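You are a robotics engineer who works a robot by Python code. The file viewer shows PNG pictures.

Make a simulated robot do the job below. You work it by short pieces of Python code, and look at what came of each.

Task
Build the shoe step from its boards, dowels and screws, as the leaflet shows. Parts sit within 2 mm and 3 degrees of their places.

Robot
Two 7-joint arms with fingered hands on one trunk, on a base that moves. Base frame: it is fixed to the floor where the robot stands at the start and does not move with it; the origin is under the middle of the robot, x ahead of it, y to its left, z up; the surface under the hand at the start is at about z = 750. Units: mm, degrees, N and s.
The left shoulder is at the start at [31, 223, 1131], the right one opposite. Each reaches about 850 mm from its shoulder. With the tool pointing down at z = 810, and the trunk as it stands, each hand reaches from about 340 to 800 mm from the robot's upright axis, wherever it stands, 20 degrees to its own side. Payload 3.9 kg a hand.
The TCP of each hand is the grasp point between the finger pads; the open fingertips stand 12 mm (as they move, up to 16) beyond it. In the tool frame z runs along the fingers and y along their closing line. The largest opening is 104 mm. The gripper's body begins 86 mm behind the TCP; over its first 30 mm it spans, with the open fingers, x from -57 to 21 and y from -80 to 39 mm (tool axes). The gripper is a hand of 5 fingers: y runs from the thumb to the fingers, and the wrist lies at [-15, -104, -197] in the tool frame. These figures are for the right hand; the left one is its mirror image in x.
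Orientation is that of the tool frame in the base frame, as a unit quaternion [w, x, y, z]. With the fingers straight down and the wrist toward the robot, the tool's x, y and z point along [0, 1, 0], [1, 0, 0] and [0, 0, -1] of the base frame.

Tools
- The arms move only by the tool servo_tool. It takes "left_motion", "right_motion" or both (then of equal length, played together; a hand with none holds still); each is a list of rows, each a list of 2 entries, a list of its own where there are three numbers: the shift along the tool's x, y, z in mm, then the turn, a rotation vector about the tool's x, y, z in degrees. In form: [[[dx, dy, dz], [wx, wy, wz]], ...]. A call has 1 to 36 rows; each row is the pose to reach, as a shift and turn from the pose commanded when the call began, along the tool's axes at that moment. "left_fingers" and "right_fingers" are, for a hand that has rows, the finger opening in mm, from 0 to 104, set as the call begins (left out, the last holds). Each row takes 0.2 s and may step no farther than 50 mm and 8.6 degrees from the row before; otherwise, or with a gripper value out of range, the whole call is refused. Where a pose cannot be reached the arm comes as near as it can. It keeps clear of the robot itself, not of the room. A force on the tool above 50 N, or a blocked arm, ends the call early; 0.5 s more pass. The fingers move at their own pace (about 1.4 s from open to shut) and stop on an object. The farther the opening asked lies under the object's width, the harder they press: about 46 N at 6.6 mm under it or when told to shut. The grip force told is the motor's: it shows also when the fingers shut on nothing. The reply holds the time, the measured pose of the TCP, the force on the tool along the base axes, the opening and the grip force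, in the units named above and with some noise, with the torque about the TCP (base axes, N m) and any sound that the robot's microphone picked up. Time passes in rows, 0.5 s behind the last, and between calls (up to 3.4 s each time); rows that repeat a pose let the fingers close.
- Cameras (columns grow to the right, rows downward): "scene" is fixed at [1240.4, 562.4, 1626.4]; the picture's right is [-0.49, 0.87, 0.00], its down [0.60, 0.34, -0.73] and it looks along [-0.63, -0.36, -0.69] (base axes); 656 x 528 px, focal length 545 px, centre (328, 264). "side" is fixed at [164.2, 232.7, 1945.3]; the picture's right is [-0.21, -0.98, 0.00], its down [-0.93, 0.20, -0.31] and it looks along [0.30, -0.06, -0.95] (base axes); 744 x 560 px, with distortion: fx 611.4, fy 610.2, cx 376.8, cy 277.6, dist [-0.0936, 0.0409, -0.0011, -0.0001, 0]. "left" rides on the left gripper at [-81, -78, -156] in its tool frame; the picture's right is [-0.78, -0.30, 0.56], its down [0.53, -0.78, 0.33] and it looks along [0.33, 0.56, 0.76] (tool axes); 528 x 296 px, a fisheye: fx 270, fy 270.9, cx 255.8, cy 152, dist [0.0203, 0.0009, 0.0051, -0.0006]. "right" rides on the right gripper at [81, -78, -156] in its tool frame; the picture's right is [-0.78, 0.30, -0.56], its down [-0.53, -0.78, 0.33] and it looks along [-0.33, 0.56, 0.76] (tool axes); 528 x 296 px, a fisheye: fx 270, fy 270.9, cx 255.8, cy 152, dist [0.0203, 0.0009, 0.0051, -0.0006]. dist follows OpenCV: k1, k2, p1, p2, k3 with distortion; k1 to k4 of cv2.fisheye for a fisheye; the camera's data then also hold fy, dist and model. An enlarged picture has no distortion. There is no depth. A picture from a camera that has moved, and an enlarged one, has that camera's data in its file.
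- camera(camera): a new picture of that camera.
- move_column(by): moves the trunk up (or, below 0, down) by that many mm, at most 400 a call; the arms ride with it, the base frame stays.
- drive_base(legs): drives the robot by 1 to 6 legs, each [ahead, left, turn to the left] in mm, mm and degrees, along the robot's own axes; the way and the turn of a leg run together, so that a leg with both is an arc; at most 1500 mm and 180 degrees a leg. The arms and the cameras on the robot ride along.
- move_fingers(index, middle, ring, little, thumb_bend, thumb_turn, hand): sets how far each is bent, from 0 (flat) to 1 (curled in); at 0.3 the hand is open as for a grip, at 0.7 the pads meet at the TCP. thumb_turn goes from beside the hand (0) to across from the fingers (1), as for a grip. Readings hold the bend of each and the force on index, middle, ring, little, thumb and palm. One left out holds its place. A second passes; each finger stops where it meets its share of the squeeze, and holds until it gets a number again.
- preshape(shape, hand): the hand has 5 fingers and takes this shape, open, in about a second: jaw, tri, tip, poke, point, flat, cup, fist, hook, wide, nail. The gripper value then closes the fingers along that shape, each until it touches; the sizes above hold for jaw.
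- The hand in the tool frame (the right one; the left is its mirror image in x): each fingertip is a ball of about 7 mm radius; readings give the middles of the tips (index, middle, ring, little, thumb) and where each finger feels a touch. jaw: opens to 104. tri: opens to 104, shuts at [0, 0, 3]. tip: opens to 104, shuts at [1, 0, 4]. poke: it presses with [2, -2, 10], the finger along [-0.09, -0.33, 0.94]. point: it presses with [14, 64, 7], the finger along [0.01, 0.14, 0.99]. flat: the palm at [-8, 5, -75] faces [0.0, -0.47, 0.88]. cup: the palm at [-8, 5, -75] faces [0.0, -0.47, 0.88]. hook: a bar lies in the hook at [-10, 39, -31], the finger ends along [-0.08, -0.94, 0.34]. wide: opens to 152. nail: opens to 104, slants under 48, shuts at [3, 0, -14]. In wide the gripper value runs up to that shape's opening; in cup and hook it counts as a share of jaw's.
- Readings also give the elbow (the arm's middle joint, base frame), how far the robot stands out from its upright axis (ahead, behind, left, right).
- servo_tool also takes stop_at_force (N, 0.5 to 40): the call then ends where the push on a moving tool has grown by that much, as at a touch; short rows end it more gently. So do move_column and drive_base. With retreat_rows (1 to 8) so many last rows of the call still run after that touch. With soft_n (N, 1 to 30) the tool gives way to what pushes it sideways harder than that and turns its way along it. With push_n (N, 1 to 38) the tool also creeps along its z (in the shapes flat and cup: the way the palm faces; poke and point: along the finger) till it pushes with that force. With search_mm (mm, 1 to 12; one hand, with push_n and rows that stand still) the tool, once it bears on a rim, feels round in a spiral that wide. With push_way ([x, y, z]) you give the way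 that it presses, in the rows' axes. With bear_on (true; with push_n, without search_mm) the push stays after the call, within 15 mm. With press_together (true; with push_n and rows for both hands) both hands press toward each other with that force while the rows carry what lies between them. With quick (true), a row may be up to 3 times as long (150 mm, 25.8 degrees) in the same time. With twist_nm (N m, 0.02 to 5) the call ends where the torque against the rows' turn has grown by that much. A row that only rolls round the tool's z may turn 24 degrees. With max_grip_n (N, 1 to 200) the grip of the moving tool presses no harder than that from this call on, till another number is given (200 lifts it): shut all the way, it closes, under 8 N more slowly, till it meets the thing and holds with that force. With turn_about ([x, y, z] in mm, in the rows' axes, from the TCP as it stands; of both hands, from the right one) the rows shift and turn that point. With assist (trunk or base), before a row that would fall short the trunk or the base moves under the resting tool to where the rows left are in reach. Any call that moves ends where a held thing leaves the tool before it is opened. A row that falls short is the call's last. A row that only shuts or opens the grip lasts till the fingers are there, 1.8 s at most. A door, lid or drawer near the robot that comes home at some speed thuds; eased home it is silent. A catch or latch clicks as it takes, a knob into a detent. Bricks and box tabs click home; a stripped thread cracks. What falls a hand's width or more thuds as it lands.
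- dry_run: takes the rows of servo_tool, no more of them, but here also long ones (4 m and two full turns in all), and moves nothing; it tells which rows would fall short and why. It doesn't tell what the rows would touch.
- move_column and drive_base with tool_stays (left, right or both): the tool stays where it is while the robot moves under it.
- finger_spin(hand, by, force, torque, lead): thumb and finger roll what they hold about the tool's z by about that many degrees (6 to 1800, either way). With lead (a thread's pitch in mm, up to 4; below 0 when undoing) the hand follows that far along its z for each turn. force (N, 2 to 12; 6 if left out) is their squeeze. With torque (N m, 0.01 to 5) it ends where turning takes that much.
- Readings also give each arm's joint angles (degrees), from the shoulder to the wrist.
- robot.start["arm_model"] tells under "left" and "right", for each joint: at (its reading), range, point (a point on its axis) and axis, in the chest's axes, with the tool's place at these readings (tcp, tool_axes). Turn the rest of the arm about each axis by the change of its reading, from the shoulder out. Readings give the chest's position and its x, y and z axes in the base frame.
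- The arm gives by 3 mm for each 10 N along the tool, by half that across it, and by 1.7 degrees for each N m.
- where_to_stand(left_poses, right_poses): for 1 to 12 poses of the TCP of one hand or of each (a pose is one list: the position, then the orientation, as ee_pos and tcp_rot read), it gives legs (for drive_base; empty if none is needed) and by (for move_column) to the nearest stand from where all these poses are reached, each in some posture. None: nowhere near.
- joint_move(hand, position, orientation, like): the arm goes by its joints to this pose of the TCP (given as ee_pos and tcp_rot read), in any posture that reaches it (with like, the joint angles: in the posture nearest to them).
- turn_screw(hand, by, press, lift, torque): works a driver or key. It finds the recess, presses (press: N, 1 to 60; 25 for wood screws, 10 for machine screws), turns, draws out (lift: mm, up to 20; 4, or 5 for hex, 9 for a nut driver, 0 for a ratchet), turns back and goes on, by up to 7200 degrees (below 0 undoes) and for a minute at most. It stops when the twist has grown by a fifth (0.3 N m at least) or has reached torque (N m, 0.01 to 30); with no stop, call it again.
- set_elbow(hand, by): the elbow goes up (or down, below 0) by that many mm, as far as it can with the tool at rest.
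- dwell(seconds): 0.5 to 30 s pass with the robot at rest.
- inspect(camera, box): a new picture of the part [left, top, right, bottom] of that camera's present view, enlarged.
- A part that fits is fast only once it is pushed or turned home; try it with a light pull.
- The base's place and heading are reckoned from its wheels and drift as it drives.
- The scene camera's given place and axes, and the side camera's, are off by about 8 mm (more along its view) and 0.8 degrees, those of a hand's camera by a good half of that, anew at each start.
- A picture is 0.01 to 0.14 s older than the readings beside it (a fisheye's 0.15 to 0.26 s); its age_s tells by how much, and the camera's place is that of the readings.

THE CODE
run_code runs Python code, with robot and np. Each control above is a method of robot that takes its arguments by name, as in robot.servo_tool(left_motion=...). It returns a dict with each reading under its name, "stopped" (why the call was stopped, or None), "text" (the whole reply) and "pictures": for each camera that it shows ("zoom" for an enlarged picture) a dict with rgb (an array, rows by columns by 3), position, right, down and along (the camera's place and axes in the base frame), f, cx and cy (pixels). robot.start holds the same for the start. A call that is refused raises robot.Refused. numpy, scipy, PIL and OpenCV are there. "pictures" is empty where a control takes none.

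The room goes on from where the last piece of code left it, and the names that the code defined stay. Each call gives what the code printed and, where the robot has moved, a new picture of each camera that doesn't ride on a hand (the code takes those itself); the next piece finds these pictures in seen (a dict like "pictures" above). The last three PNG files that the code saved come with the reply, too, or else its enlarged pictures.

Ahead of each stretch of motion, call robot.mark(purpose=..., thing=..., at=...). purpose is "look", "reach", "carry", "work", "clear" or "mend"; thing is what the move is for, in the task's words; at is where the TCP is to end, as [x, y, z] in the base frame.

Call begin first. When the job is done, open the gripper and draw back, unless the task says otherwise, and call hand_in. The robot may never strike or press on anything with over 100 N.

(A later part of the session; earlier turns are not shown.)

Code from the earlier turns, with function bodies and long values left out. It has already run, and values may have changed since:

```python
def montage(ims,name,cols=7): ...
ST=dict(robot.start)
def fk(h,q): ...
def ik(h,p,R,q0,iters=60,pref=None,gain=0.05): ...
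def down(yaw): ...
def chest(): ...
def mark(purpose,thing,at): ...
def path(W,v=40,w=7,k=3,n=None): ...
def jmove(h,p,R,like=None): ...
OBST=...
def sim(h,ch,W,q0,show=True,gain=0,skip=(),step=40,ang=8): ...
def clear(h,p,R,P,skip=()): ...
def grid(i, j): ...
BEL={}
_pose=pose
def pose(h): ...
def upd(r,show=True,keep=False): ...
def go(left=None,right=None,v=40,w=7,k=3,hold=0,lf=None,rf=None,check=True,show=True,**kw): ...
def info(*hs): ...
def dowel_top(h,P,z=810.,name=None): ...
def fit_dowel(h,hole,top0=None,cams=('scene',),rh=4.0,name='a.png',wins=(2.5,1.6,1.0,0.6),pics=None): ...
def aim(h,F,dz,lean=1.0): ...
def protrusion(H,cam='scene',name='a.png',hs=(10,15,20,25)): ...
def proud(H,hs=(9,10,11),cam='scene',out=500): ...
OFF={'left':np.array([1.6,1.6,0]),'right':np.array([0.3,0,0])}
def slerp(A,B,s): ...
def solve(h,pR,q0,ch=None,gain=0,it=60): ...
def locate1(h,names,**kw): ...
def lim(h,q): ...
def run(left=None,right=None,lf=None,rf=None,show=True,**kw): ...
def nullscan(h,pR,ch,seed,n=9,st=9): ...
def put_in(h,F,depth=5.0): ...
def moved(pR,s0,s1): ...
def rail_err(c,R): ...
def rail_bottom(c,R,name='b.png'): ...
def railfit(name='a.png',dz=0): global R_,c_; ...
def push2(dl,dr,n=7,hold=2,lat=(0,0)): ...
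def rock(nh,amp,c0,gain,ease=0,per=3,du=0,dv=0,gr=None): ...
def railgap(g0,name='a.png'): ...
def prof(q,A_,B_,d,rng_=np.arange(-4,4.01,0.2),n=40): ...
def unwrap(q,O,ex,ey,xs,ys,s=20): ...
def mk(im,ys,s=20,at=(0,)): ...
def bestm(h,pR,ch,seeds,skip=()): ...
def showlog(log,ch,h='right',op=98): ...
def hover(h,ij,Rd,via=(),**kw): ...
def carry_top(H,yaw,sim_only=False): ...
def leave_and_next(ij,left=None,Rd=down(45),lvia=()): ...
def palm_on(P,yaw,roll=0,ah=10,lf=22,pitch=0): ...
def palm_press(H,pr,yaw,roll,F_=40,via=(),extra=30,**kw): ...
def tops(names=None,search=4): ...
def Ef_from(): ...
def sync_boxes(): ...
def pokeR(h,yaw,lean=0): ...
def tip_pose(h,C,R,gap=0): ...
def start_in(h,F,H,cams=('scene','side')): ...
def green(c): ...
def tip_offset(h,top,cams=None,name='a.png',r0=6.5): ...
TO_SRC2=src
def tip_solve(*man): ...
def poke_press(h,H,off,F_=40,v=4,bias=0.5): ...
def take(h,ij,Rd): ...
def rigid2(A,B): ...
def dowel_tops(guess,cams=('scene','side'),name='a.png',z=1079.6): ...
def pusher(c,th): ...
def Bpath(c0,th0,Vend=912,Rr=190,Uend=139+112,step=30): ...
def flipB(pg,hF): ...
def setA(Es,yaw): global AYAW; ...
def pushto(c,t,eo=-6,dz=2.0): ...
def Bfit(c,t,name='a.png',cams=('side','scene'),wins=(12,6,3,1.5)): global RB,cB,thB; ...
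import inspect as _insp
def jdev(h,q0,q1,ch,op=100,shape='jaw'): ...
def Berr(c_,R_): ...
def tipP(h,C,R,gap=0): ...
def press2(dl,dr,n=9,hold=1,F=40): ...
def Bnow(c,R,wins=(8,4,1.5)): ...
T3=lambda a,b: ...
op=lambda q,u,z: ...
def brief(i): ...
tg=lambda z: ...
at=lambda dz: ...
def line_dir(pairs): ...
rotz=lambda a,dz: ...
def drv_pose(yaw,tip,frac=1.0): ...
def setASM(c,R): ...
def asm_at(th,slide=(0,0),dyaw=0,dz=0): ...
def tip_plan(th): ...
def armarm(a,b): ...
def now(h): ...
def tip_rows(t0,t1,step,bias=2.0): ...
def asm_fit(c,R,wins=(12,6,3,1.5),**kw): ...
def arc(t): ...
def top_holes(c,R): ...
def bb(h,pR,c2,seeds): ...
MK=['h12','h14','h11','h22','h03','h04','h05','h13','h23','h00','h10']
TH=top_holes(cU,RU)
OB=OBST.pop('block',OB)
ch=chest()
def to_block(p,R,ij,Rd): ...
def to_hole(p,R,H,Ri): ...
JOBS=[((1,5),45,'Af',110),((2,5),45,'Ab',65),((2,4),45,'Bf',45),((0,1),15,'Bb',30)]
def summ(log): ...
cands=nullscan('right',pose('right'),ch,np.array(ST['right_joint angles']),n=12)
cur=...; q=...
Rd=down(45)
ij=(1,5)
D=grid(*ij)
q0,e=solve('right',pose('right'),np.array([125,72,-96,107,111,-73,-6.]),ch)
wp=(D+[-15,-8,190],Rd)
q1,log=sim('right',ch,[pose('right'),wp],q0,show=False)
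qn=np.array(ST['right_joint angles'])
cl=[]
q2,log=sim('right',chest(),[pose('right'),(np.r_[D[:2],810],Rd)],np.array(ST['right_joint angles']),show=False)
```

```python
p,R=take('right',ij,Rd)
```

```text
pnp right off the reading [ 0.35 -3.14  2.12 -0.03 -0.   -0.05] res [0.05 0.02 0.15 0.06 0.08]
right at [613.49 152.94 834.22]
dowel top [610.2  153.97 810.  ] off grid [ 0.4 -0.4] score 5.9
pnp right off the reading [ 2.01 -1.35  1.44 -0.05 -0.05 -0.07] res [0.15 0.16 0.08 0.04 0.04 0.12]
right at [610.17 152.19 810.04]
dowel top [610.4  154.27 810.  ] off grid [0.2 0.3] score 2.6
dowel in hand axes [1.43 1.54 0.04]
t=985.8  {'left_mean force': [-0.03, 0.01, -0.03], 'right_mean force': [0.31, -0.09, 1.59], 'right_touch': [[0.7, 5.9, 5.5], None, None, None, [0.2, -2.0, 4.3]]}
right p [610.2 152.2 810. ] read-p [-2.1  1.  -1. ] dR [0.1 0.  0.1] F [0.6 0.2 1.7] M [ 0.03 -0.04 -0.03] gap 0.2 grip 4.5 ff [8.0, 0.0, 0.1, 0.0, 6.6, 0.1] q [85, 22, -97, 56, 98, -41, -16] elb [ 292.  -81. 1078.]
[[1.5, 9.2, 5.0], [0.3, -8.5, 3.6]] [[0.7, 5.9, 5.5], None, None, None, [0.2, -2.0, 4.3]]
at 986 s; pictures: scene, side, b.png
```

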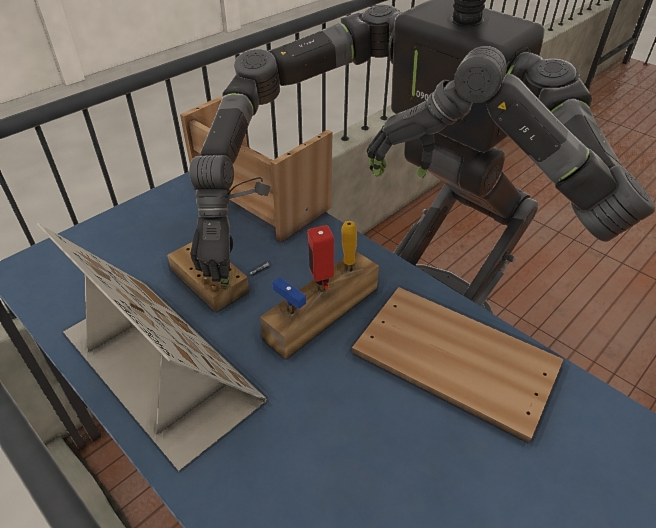

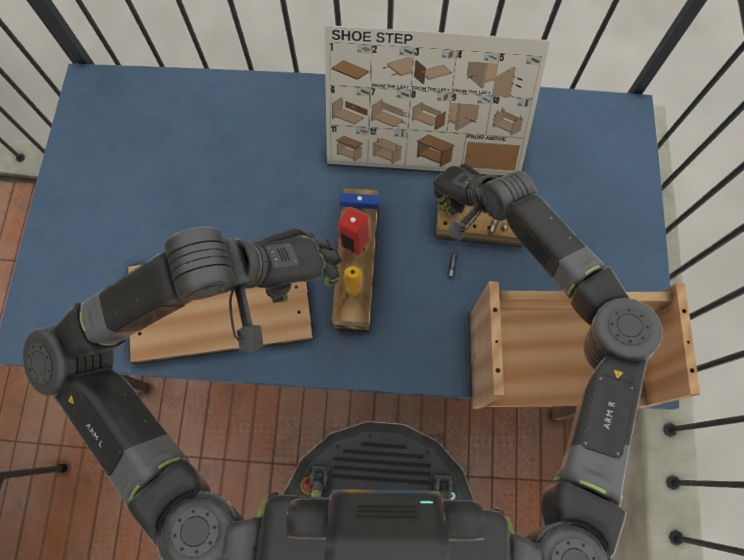

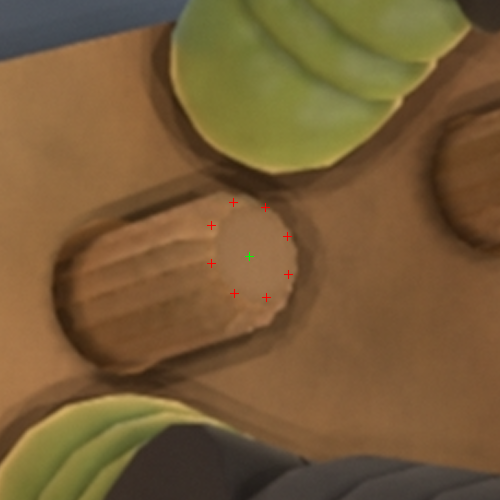

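```python
def carry2(H,yaw):
    p,R=pose('right'); Ri=down(yaw); W=to_hole(p,R,H,Ri)
    q_,log=sim('right',chest(),[(p,R)]+W,np.array(ST['right_joint angles'],float),show=False); s=summ(log); print(s); assert s[0][0]>12 and s[1]>6
    mark('carry','dowel',H+[0,0,24])
    L=[(p+[0,0,z_],R) for z_ in(4,10,18,28)]+path([(p+[0,0,28],R)]+W[1:],v=40,w=7,k=3)
    r=run(right=L); print(np.array(ST['right_fingertips'])[[0,4]].tolist(),ST.get('right_touch'))
    return fit_dowel('right',H,cams=('scene','side'))
F=carry2(TH['Af'],108)
```

```text
((61, 'fore', 'rail'), 18, np.float64(0.0), [100, 65, -80, 125, 128, -75, -48], array([ 143., -264., 1150.]))
t=991.0  {'right_touch': [[-0.2, 4.4, 5.5], None, None, None, [-1.1, -3.2, 4.2]]}
right p [ 254.    82.3 1005.6] read-p [0. 0. 0.] dR [0. 0. 0.] F [-0.4  0.3 -0.6] M [-0.02  0.02  0.02] gap 0.2 grip 3.1 ff [4.4, 0.0, 0.0, 0.0, 4.4, 0.0] q [99, 65, -80, 126, 127, -74, -48] elb [ 140. -266. 1147.]
[[0.6, 9.0, 4.6], [0.3, -8.5, 3.6]] [[-0.2, 4.4, 5.5], None, None, None, [-1.1, -3.2, 4.2]]
dowel end to hole [-0.13 -3.   -3.41] lean [ 0.1 -1.5] top in hand [-0.5 -0.  -0.8] hand off [1.9 2.  1. ] hole [256.4  80.7 974. ] n [(39, 18), (40, 22), (0, 0)]
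at 991 s; pictures: scene, side, a.png
```

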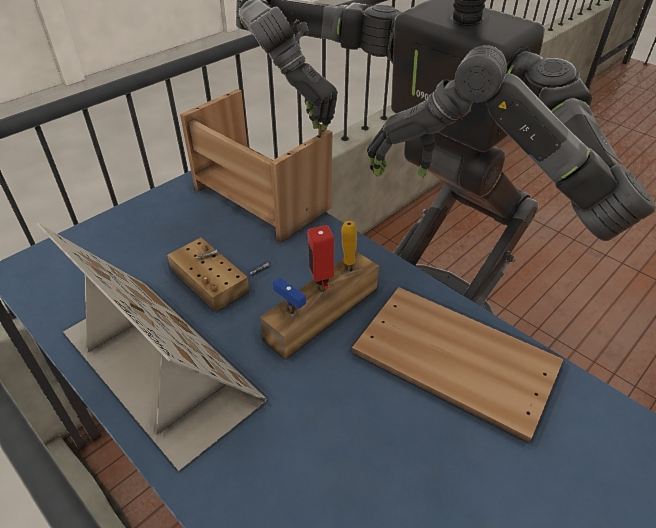

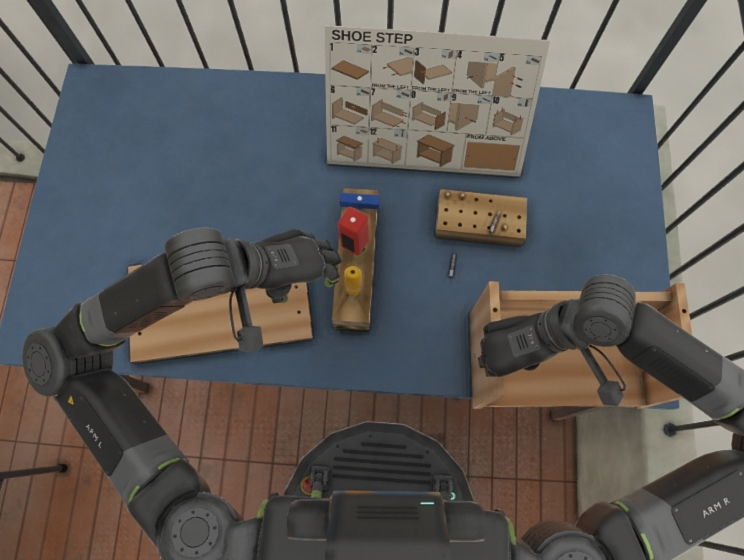

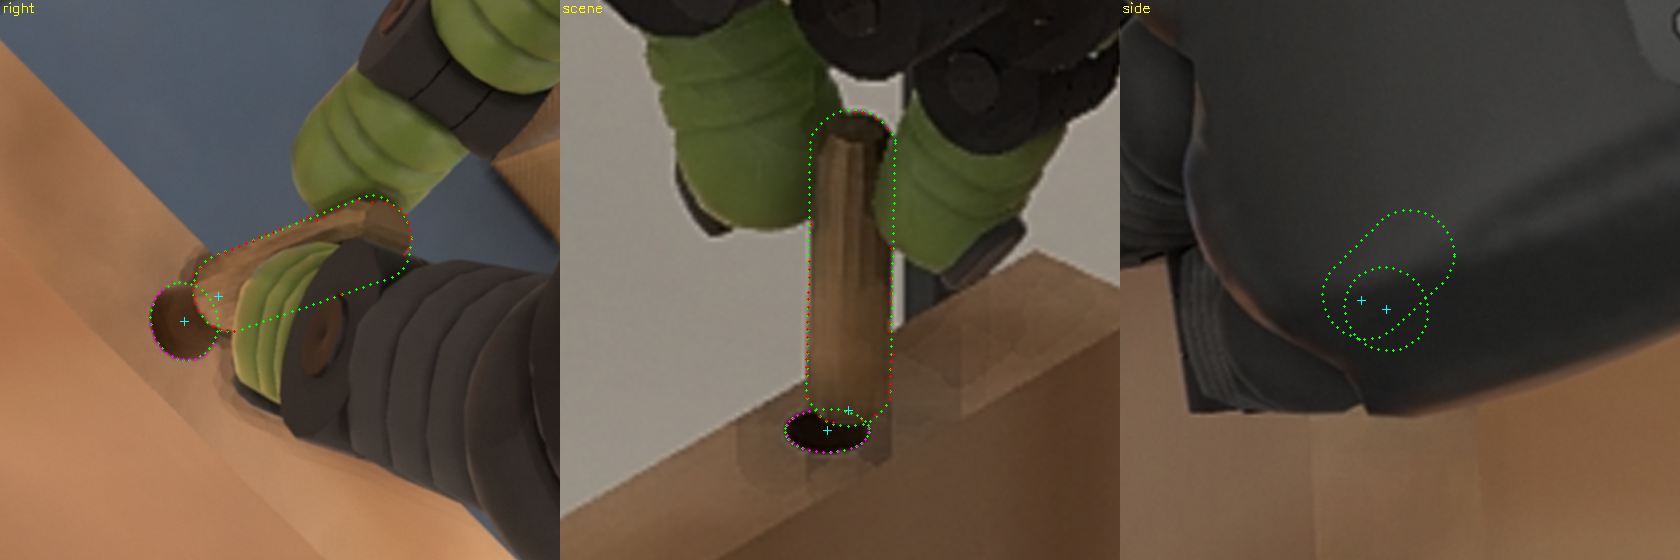

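```python
F=start_in('right',F,TH['Af'])
```

```text
dowel end to hole [ 1.18  1.72 -1.65] lean [ 0.  -1.4] top in hand [-0.1  1.1 -0.4] hand off [-0.6  0.2 -0.2] hole [256.3  80.7 974. ] n [(36, 0), (53, 25), (0, 0)]
at 992 s; pictures: scene, side, a.png
```

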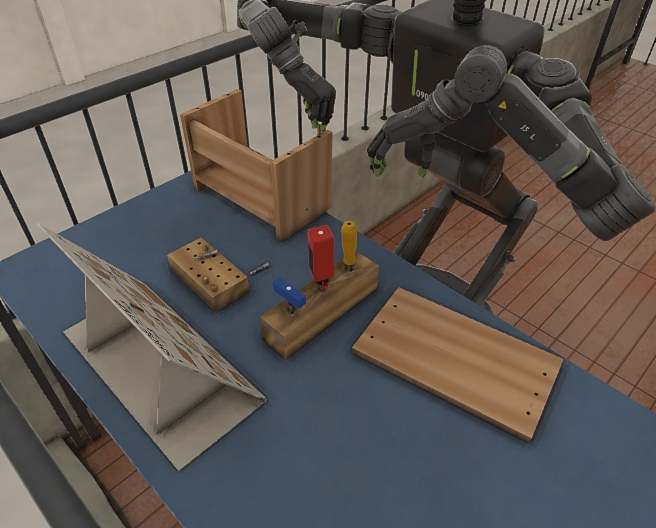

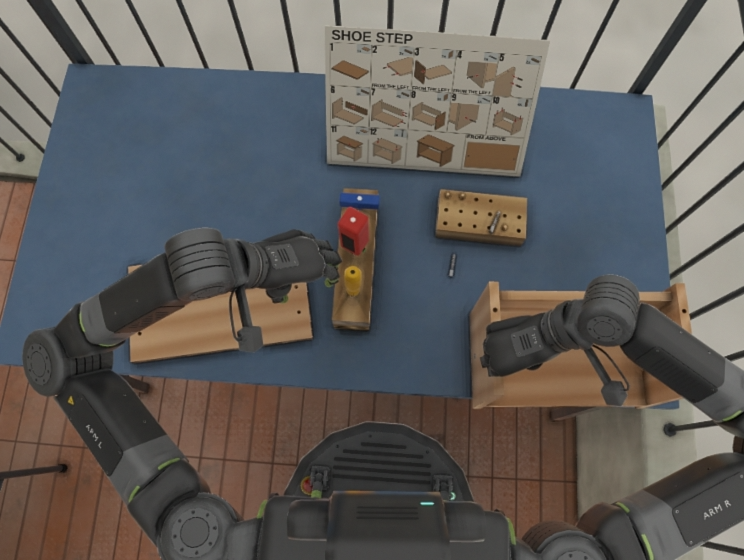

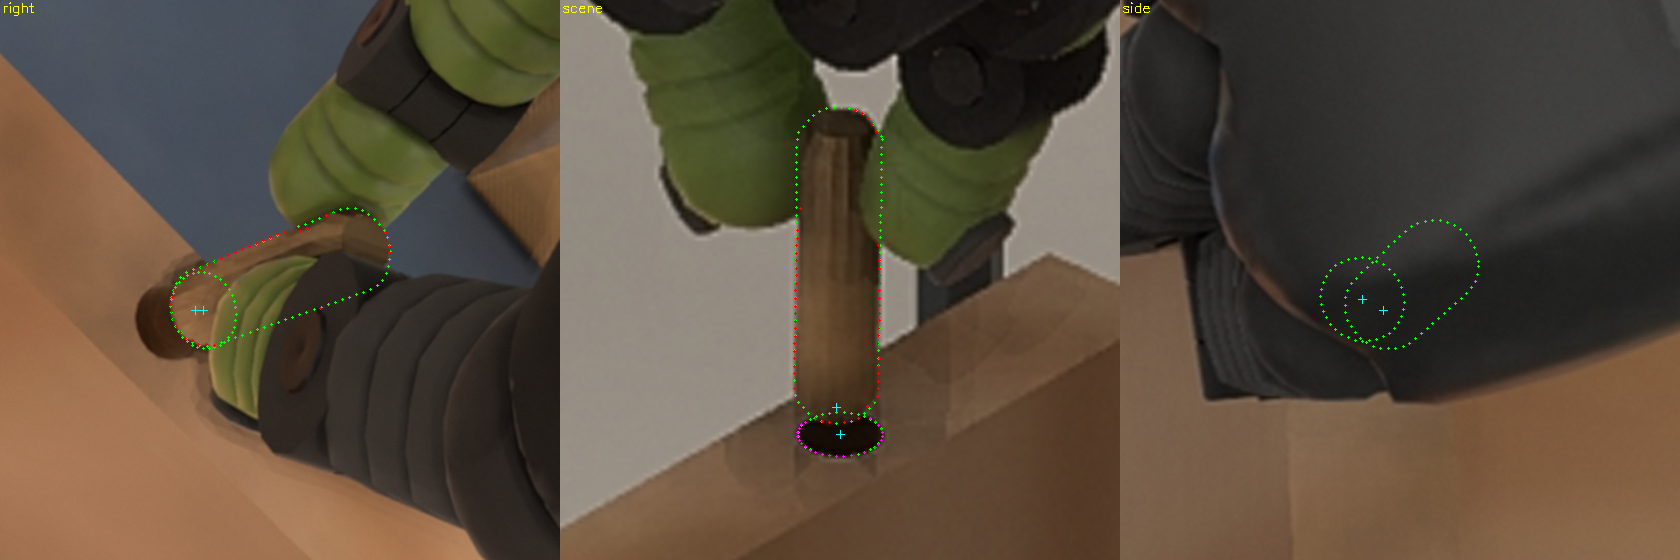

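```python
src=_insp.getsource(fit_dowel).replace("def fit_dowel(h,hole,top0=None,","def fit_dowel(h,hole,top0=None,t0=None,").replace("t=np.zeros(3)\n","t=np.zeros(3) if t0 is None else np.array(t0,float); top=top+t; tp=t.copy()\n").replace("0.25*tt/1.2]","0.25*(tt-tp*0.5)/1.8]")
FD_SRC=src; exec(src)
F=fit_dowel('right',TH['Af'],t0=[1.9,2,1],cams=('scene',),wins=(3,2.2,1.6,1.0,0.6))
```

```text
dowel end to hole [-1.07 -0.67 -3.53] lean [ 0.2 -1.3] top in hand [ 0.2  0.8 -0.8] hand off [1.8 2.9 1.4] hole [256.4  80.7 974. ] n [(34, 10), (43, 20)]
at 992 s; pictures: a.png
```

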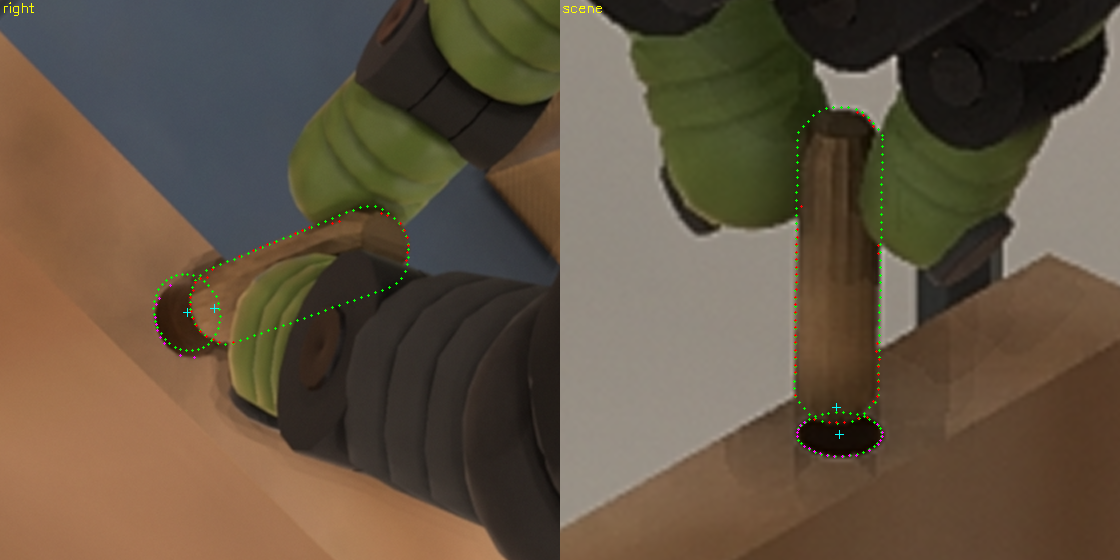

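```python
F=fit_dowel('right',TH['Af'],t0=F['t'],top0=F['top']-F['t'],cams=('scene',),wins=(1.6,1.6,1.0,0.6))
if np.linalg.norm(F['d'][:2])<2.0 and -4.5<F['d'][2]<-0.3:
    ins=put_in('right',F); info('right'); protrusion(TH['Af'],name='b.png',hs=(20,25,27,30))
```

```text
dowel end to hole [-1.01 -0.59 -3.53] lean [-0.1 -1.4] top in hand [-0.   0.9 -0.6] hand off [1.7 2.7 1.5] hole [256.4  80.7 974. ] n [(34, 11), (51, 21)]
went in by 2.1 [[0.6, 9.0, 4.6], [0.3, -8.5, 3.6]] [[0.2, 3.4, 4.7], None, None, None, [-1.1, -3.0, 4.2]] True
right p [254.2  79.3 999.8] read-p [ 0. -0.  0.] dR [0. 0. 0.] F [-0.4  0.5  0.8] M [-0.01 -0.   -0.01] gap 0.2 grip 3.6 ff [4.7, 0.0, 0.0, 0.0, 4.4, 0.1] q [97, 66, -80, 126, 126, -74, -50] elb [ 137. -268. 1143.]
at 994 s; pictures: scene, side, a.png, b.png
```

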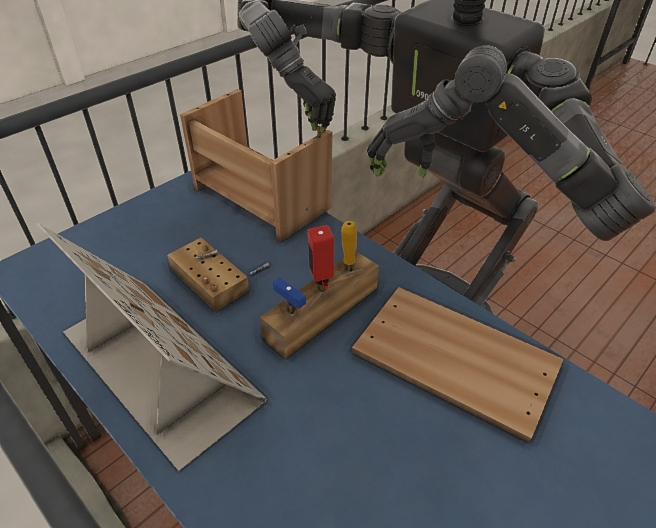

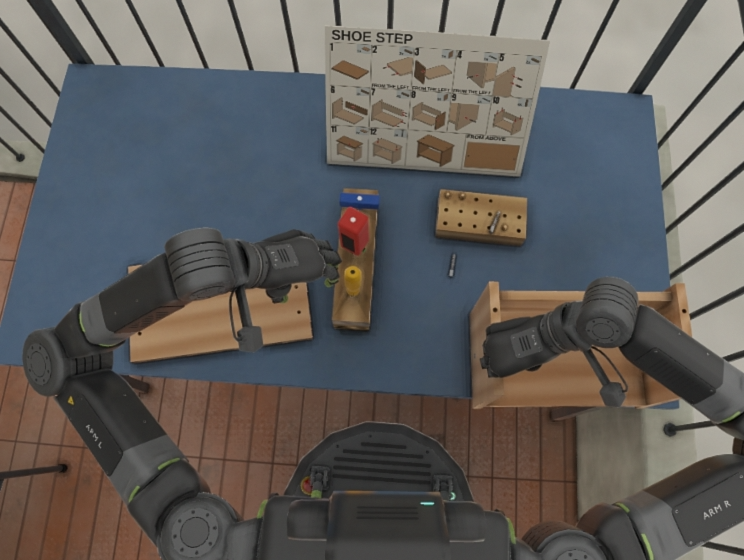

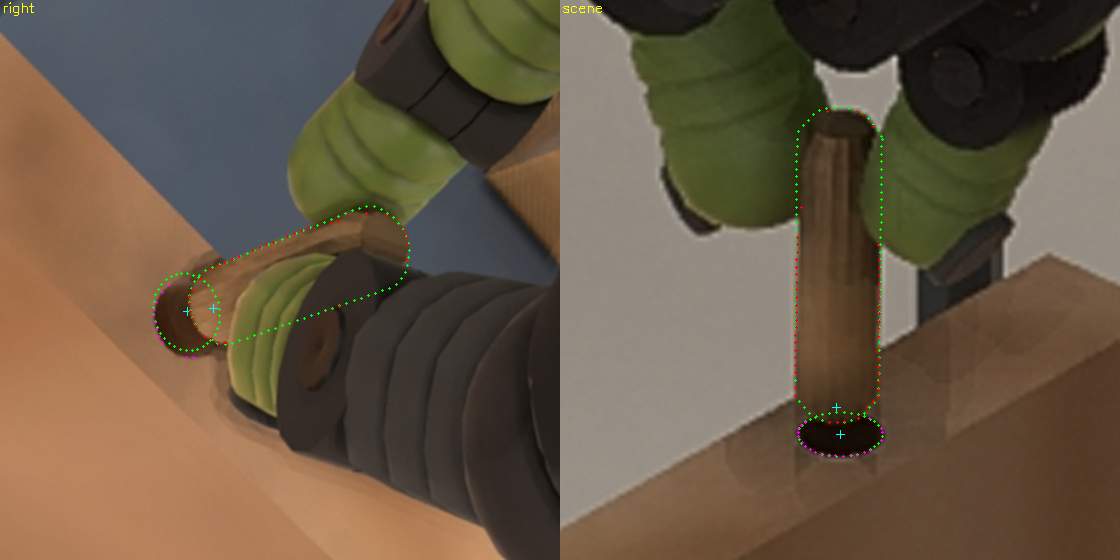

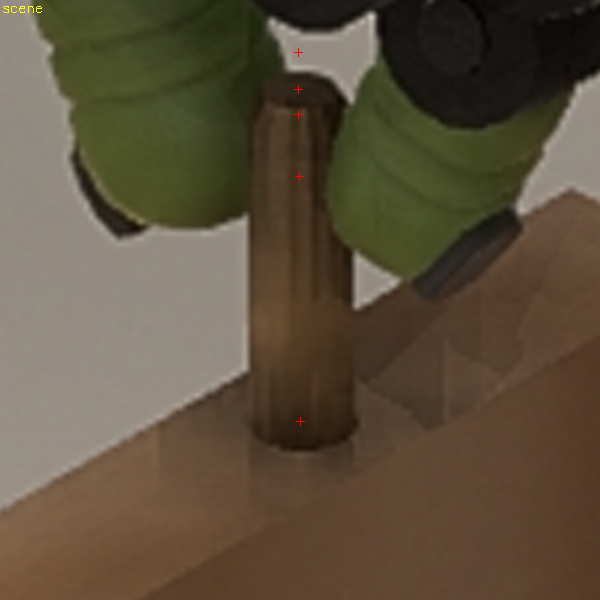

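```python
upd(robot.preshape(shape='poke',hand='left'),keep=True); upd(robot.move_fingers(hand='left',thumb_bend=0.4),keep=True); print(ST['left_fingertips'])
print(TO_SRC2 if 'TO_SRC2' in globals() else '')
def both_sim(L):
    ch=chest(); out={}
    for h in L:
        q=np.array(ST[h+'_joint angles'],float); lg=[]
        for p,R in L[h]:
            q,e,ea,P=ik(h,(p-ch[0])@ch[1],ch[1].T@R,q,8,gain=0); Pw=ch[0]+P@ch[1].T; lg.append((p,R,q,Pw,0,clear(h,p,R,Pw),e+3*ea))
        out[h]=lg; print(h,summ(lg))
    if len(L)==2: print('arm-arm',min(armarm(a,b) for a,b in zip(out['left'],out['right'])))
    return out
def leave2(ij,yd,left=None,sim_only=False):
    p,R=pose('right'); D=grid(*ij); D[2]=810; Rd=down(yd)
    lead=[(p+[0,0,z_],R) for z_ in(0.01,0.02,3,12,26)]
    rr=lead+path([lead[-1],(p+[12,0,50],R)]+to_block(p,R,ij,Rd),v=42,w=7,k=3); L={'right':rr}
    if left: pl=pose('left'); L['left']=[pl]*4+path([pl]+left,k=3,n=len(rr)-4)
    o=both_sim(L)
    if sim_only: return
    assert min(l[5] for l in o['right'][5:])[0]>12
    mark('reach','dowel',D); run(**L,rf=19)
    if left and not ST['reply']['stopped']: BEL['left']=left[-1]
    locate1('right',MK,save_as='c.png',search=7); return dowel_top('right',D,name='b.png')
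H=TH['Af']; RpL=pokeR('left',-80); tp=tip_pose('left',H+[0,0,27],RpL,5)
Lw=[(tp[0]+[25,90,45],slerp(pose('left')[1],RpL,0.8)),(tp[0]+[0,5,20],RpL),tp]
leave2((2,5),45,Lw,sim_only=True)
```

```text
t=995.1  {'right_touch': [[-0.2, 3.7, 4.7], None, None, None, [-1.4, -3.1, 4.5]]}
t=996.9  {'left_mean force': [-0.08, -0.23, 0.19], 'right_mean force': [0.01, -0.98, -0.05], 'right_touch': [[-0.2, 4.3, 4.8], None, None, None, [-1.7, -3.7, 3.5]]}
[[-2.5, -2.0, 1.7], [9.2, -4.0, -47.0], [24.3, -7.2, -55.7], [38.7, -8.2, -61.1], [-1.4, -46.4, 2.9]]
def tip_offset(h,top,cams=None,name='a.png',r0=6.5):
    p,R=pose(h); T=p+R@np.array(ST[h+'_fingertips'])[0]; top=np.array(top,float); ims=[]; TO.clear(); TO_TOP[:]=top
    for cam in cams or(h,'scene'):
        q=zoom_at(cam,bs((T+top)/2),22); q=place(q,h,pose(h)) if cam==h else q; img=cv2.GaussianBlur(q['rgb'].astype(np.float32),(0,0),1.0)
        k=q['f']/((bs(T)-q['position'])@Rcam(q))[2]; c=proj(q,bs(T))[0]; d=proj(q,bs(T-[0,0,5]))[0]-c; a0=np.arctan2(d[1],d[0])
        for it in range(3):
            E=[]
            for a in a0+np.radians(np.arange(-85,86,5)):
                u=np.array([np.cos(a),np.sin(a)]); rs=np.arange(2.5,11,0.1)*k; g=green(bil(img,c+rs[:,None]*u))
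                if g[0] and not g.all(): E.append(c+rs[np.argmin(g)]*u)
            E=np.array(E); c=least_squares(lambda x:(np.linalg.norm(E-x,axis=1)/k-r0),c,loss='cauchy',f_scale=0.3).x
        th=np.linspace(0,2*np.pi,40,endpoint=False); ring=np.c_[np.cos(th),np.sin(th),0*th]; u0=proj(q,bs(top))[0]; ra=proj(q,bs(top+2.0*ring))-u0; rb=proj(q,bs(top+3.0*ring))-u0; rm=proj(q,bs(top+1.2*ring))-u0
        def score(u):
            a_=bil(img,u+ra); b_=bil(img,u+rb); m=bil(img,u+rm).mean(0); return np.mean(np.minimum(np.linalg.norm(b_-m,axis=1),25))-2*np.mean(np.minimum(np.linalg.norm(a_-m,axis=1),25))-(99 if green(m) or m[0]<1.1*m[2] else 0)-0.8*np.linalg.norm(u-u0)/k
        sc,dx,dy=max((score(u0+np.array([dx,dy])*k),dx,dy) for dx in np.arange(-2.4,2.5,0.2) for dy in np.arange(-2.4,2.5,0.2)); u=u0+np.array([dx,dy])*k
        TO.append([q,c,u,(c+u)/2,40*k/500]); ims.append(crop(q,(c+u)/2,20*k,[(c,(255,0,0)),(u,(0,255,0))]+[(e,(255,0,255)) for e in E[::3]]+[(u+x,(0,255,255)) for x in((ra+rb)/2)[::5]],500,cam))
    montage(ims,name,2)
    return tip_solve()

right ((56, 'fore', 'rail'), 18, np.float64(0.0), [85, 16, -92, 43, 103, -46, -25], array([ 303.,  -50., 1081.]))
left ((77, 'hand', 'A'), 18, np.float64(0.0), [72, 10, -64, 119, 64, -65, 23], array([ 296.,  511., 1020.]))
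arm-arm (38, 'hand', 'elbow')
at 997 s; pictures: scene, side
```

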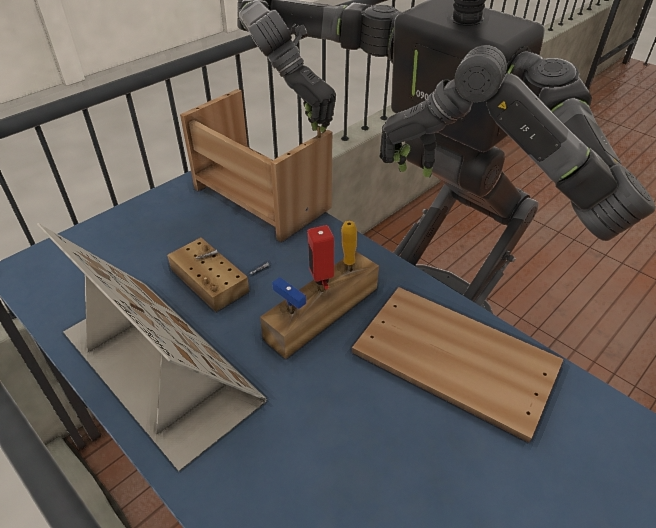

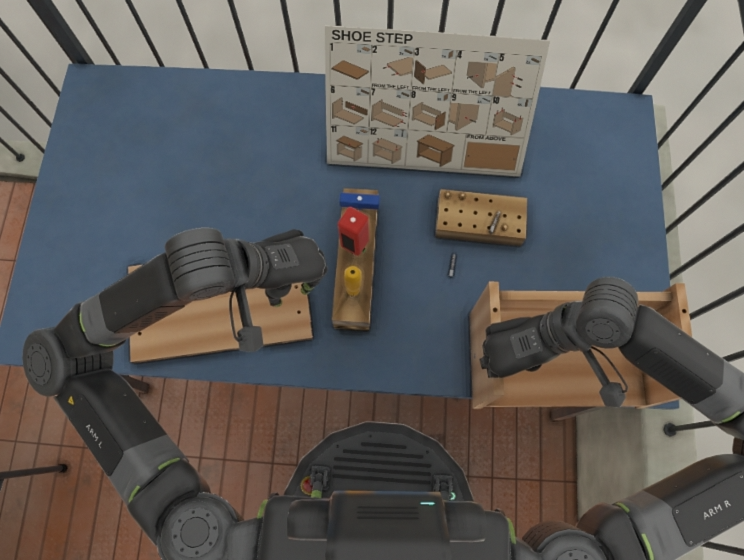

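```python
Dt=leave2((2,5),45,Lw)
BEL.pop('left',None); off=tip_offset('left',H+[0,0,27],name='a.png')
```

```text
right ((56, 'fore', 'rail'), 18, np.float64(0.0), [85, 16, -92, 43, 103, -46, -25], array([ 303.,  -50., 1081.]))
left ((77, 'hand', 'A'), 18, np.float64(0.0), [72, 10, -64, 119, 64, -65, 23], array([ 296.,  511., 1020.]))
arm-arm (38, 'hand', 'elbow')
t=1003.2  
left p [ 258.7   81.2 1016.9] read-p [0. 0. 0.] dR [0. 0. 0.] F [ 0.5  0.1 -0.2] M [-0.03 -0.02  0.02] gap 31.1 grip 0.0 ff [0.0, 0.0, 0.0, 0.0, 0.1, 0.1] q [72, 10, -63, 120, 64, -65, 24] elb [ 296.  511. 1022.]
right p [638.1 152.  834.7] read-p [0. 0. 0.] dR [0. 0. 0.] F [0.4 0.8 0.7] M [-0.01 -0.    0.03] gap 19.9 grip 0.0 ff [0.0, 0.0, 0.0, 0.0, 0.0, 0.0] q [85, 17, -90, 45, 100, -46, -24] elb [ 302.  -57. 1079.]
pnp right off the reading [ 1.45 -1.11 -0.2   0.01  0.01 -0.04] res [0.07 0.05 0.14 0.03 0.06]
right at [639.53 150.89 834.5 ]
dowel top [639.66 153.26 810.  ] off grid [-0.4  0.2] score 3.6
tip minus top [ 1.    0.7  14.79] res [ 0.98  1.61 -1.29 -1.49]
at 1003 s; pictures: scene, side, c.png, b.png, a.png
```

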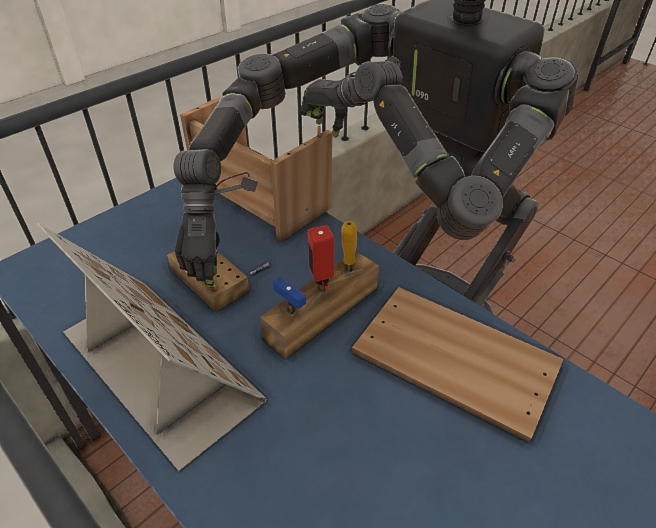

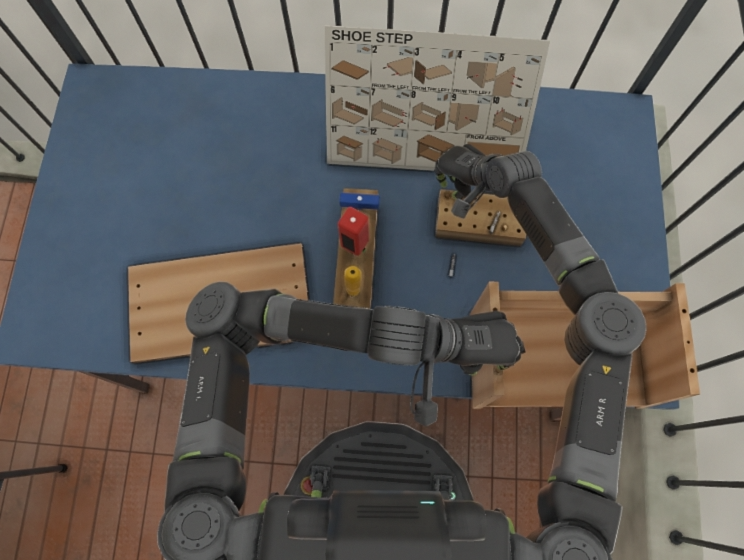

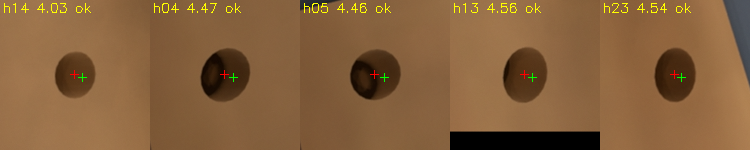

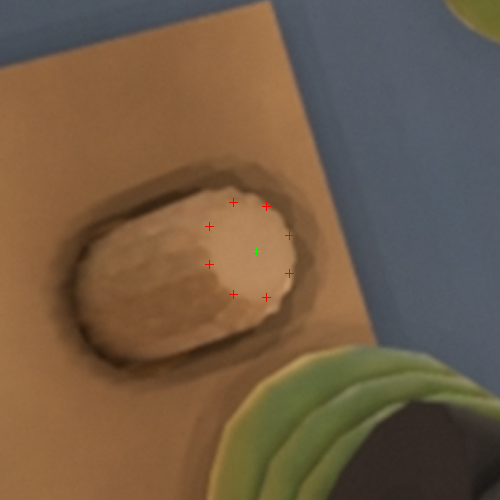

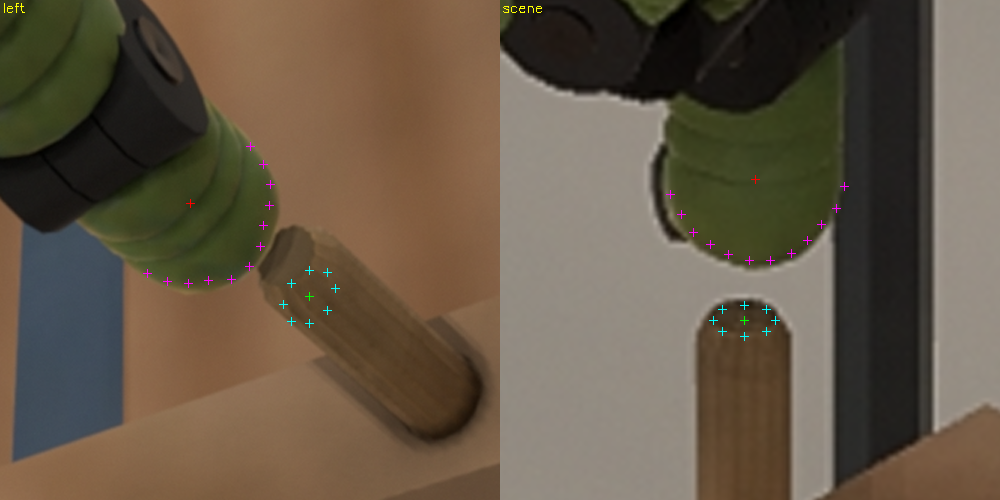

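```python
off=tip_solve((284,252),(744,319))
```

```text
tip minus top [ 0.66  2.24 13.42] res [-0.09 -0.14  0.12  0.13]
at 1003 s; pictures: none, as the robot has not moved
```

```python
pl,Rl=pose('left'); go(left=[(pl+[-off[0],-off[1],-3.5],Rl)],v=3,k=1,hold=1,show=False)
BEL.pop('left',None); off=tip_offset('left',H+[0,0,27],name='a.png')
```

```text
tip minus top [-3.76 -4.84  9.24] res [-0.17 -0.28  0.22  0.26]
at 1005 s; pictures: scene, side, a.png
```

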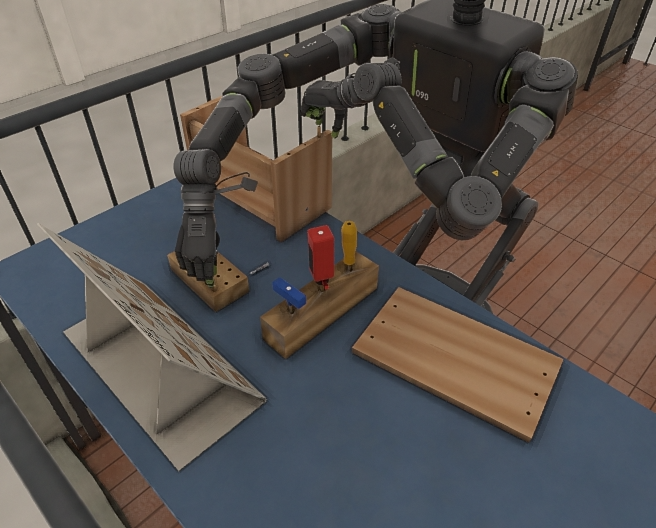

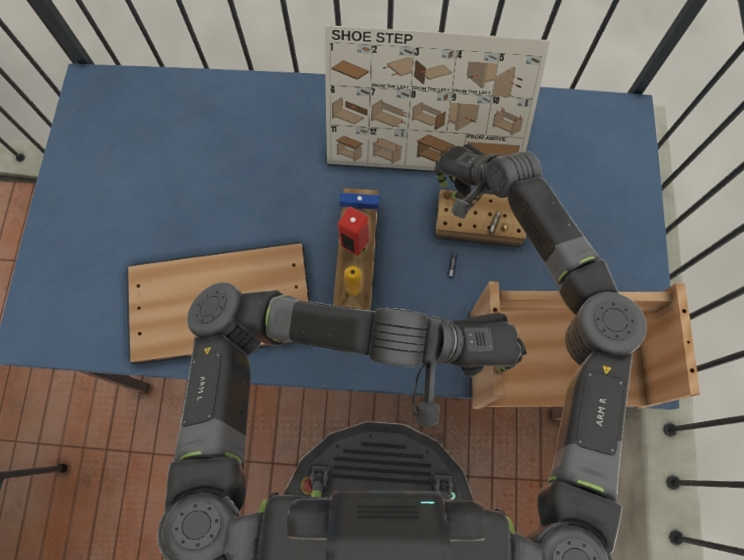

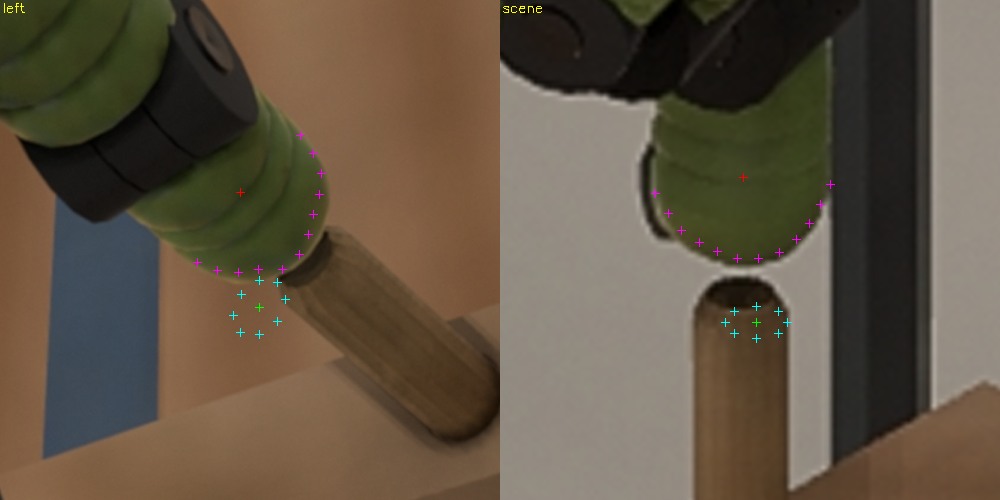

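```python
off=tip_solve((304,256),(741,295))
if np.linalg.norm(off[:2])<1.8:
    poke_press('left',H,off,bias=0)
    montage([proud(H)],'b.png',1)
```

```text
tip minus top [-0.47 -0.21 10.25] res [ 0.04  0.07 -0.05 -0.06]
t=1007.9 STOPPED: stopped in row 14 (left hand): the force on the tool changed by as much as was asked; the commanded pose now lies on the row's line, as far along as the tool got {'stopped in row 14 (left hand)': "the force on the tool changed by as much as was asked; the commanded pose now lies on the row's line, as far along as the tool got"}
left p [256.5  77.7 990.9] read-p [0. 0. 0.] dR [0. 0. 0.] F [-0.   0.1  2.6] M [ 0.01 -0.02  0.03] gap 31.5 grip 1.6 ff [3.0, 0.0, 0.0, 0.0, 0.0, 0.0] q [69, 11, -65, 120, 61, -62, 22] elb [ 287.  516. 1003.]
above seated -2.9 [-1.9, -0.7, 2.9] [[-1.7, -2.2, 8.1], None, None, None, None]
at 1008 s; pictures: scene, side, a.png, b.png
```

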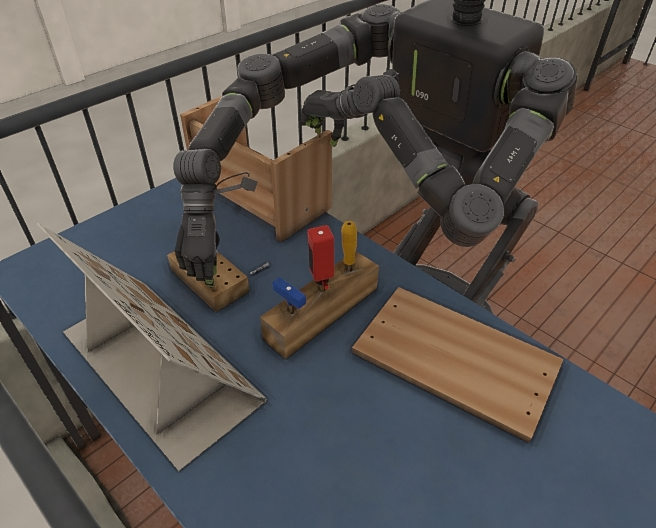

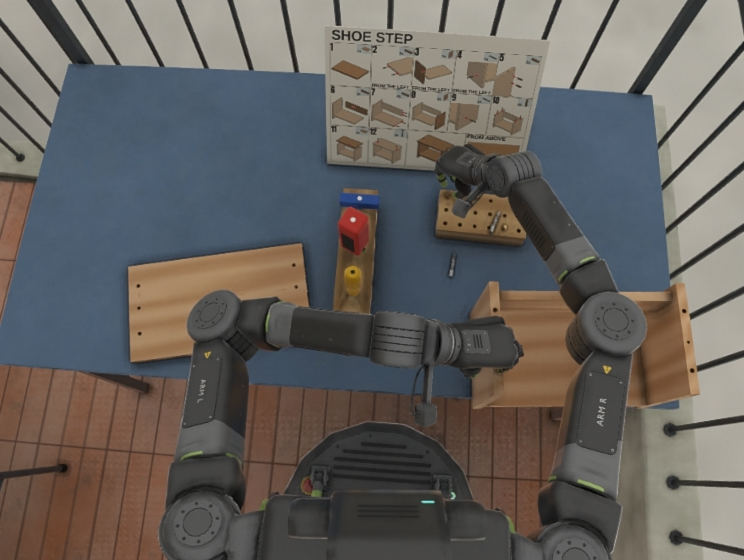

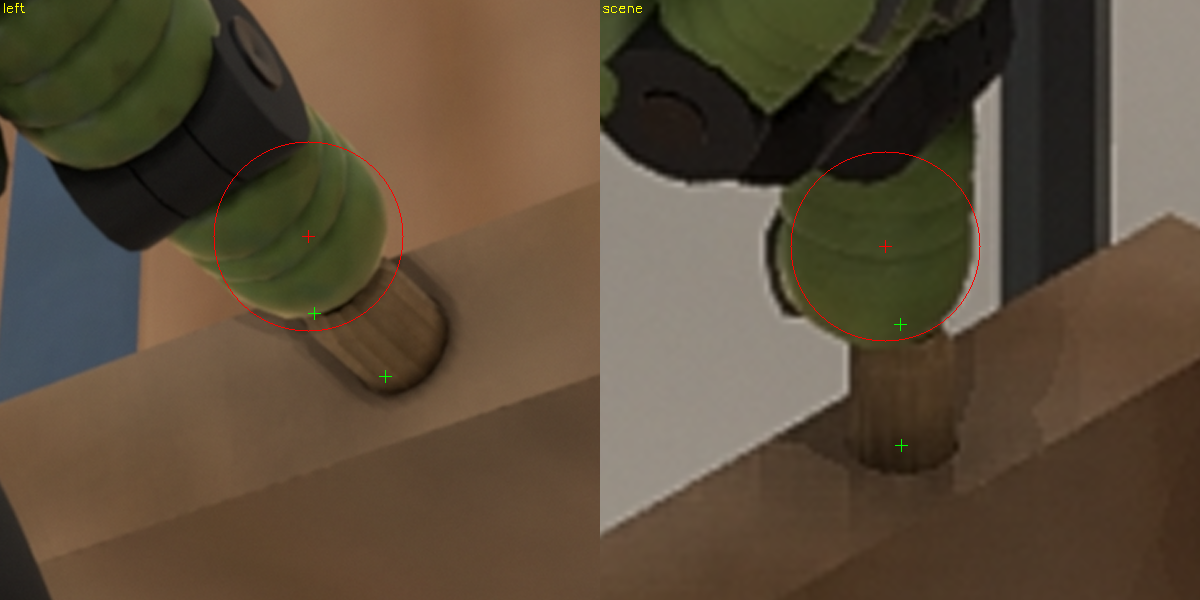

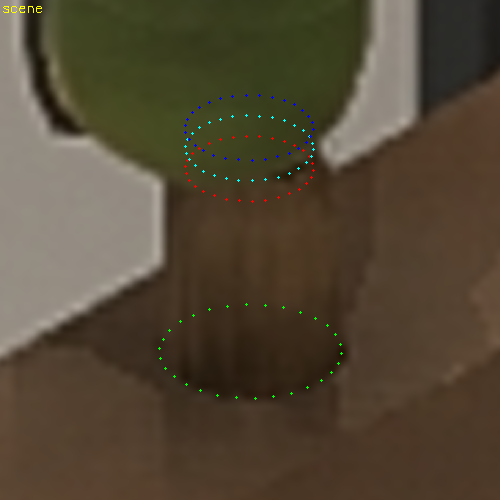

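```python
def carry2(H,yaw,left=None,t0=(1.5,2,1)):
    p,R=pose('right'); Ri=down(yaw); W=to_hole(p,R,H+[0,0,2],Ri)
    L={'right':[(p+[0,0,z_],R) for z_ in(4,10,18,28)]+path([(p+[0,0,28],R)]+W[1:],v=40,w=7,k=3)}
    if left:
        l=path([pose('left')]+left,v=35,w=7,k=3); L['left']=(l+[l[-1]]*40)[:len(L['right'])]
    o=both_sim(L); assert min(l[5] for l in o['right'])[0]>12
    mark('carry','dowel',H+[0,0,24])
    r=run(**L); print(np.array(ST['right_fingertips'])[[0,4]].tolist(),ST.get('right_touch'))
    return fit_dowel('right',H,t0=t0,cams=('scene','side'),wins=(3.5,2.5,1.6,1.0,0.6))
def start2(F,H,cams=('scene','side')):
    tin=_pose('right')[1].T@(F['top']-F['t']-_pose('right')[0])
    go(right=[aim('right',F,2.5,lean=0.7)],v=5,k=1,hold=1,show=False)
    F=fit_dowel('right',H,top0=_pose('right')[0]+_pose('right')[1]@tin,t0=F['t'],cams=cams,wins=(3,2.2,1.6,1.0,0.6))
    return F
def finish2(F,H):
    assert np.linalg.norm(F['d'][:2])<2.0 and -4.8<F['d'][2]<-0.3
    ins=put_in('right',F); info('right'); protrusion(H,name='b.png',hs=(20,25,27,30))
Rd=down(45); p,R=take('right',(2,5),Rd)
pl,Rl=pose('left'); RpL2=pokeR('left',-65)
F=carry2(TH['Ab'],65,left=[(pl+[0,0,35],Rl),(np.array([300,270,1050.]),RpL2)])
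montage([proud(TH['Af'])],'b.png',1)
```

```text
pnp right off the reading [ 2.02 -2.2  -0.06  0.01  0.01 -0.07] res [0.06 0.04 0.14 0.05 0.1 ]
right at [639.54 150.27 834.44]
dowel top [639.66 153.36 810.  ] off grid [-0.4  0.3] score 5.3
pnp right off the reading [-0.08 -2.72  0.39 -0.01  0.   -0.01] res [0.06 0.07 0.08 0.05]
right at [639.95 152.17 809.39]
dowel top [639.36 153.46 810.  ] off grid [-0.3  0.1] score 1.9
dowel in hand axes [ 1.12  0.55 -0.61]
t=1011.2  {'left_mean force': [0.08, -0.47, 3.88], 'right_mean force': [0.08, 0.08, 0.33], 'right_touch': [[1.5, 2.7, 3.5], None, None, None, [0.4, -4.8, 3.0]]}
right p [639.9 152.2 809.4] read-p [ 0.   2.6 -0.5] dR [ 0. -0.  0.] F [-0.3 -0.3  0.6] M [-0.02 -0.03 -0.01] gap 3.5 grip 5.1 ff [5.0, 0.0, 0.0, 0.0, 4.8, 0.0] q [82, 15, -90, 42, 100, -45, -26] elb [ 300.  -44. 1065.]
[[0.9, 6.9, 3.6], [0.9, -10.7, 3.3]] [[1.5, 2.7, 3.5], None, None, None, [0.4, -4.8, 3.0]]
right ((41, 'fore', 'rail'), 23, np.float64(0.0), [104, 63, -86, 120, 105, -62, -8], array([ 152., -258., 1162.]))
left ((64, 'hand', 'A'), 9, np.float64(0.0), [68, 43, -45, 135, 81, -67, 21], array([ 221.,  685., 1038.]))
arm-arm (32, 'hand', 'elbow')
t=1015.8  {'right_touch': [[-0.3, 2.4, 4.2], None, None, None, [-0.3, -5.7, 4.2]]}
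left p [ 298.2  268.6 1051.3] read-p [0. 0. 0.] dR [0. 0. 0.] F [-0.2 -0.2  0.2] M [-0.02  0.    0.02] gap 31.1 grip 0.1 ff [0.0, 0.1, 0.0, 0.0, 0.1, 0.0] q [69, 43, -45, 135, 80, -68, 22] elb [ 219.  684. 1041.]
right p [ 355.1   88.1 1012.6] read-p [0. 0. 0.] dR [0. 0. 0.] F [-1.3  0.1  0.5] M [ 0.   -0.04 -0.02] gap 0.4 grip 5.1 ff [4.6, 0.0, 0.0, 0.0, 4.8, 0.0] q [104, 62, -87, 120, 105, -61, -7] elb [ 153. -257. 1166.]
[[1.1, 8.7, 5.2], [0.9, -10.7, 3.3]] [[-0.3, 2.4, 4.2], None, None, None, [-0.3, -5.7, 4.2]]
dowel end to hole [  0.43   0.17 -10.79] lean [ 0.2 -5.7] top in hand [ 0.7 -0.6 -0.9] hand off [1.6 0.8 1.2] hole [356.3  85.9 974. ] n [(29, 22), (37, 26), (12, 19)]
at 1016 s; pictures: scene, side, a.png, b.png
```

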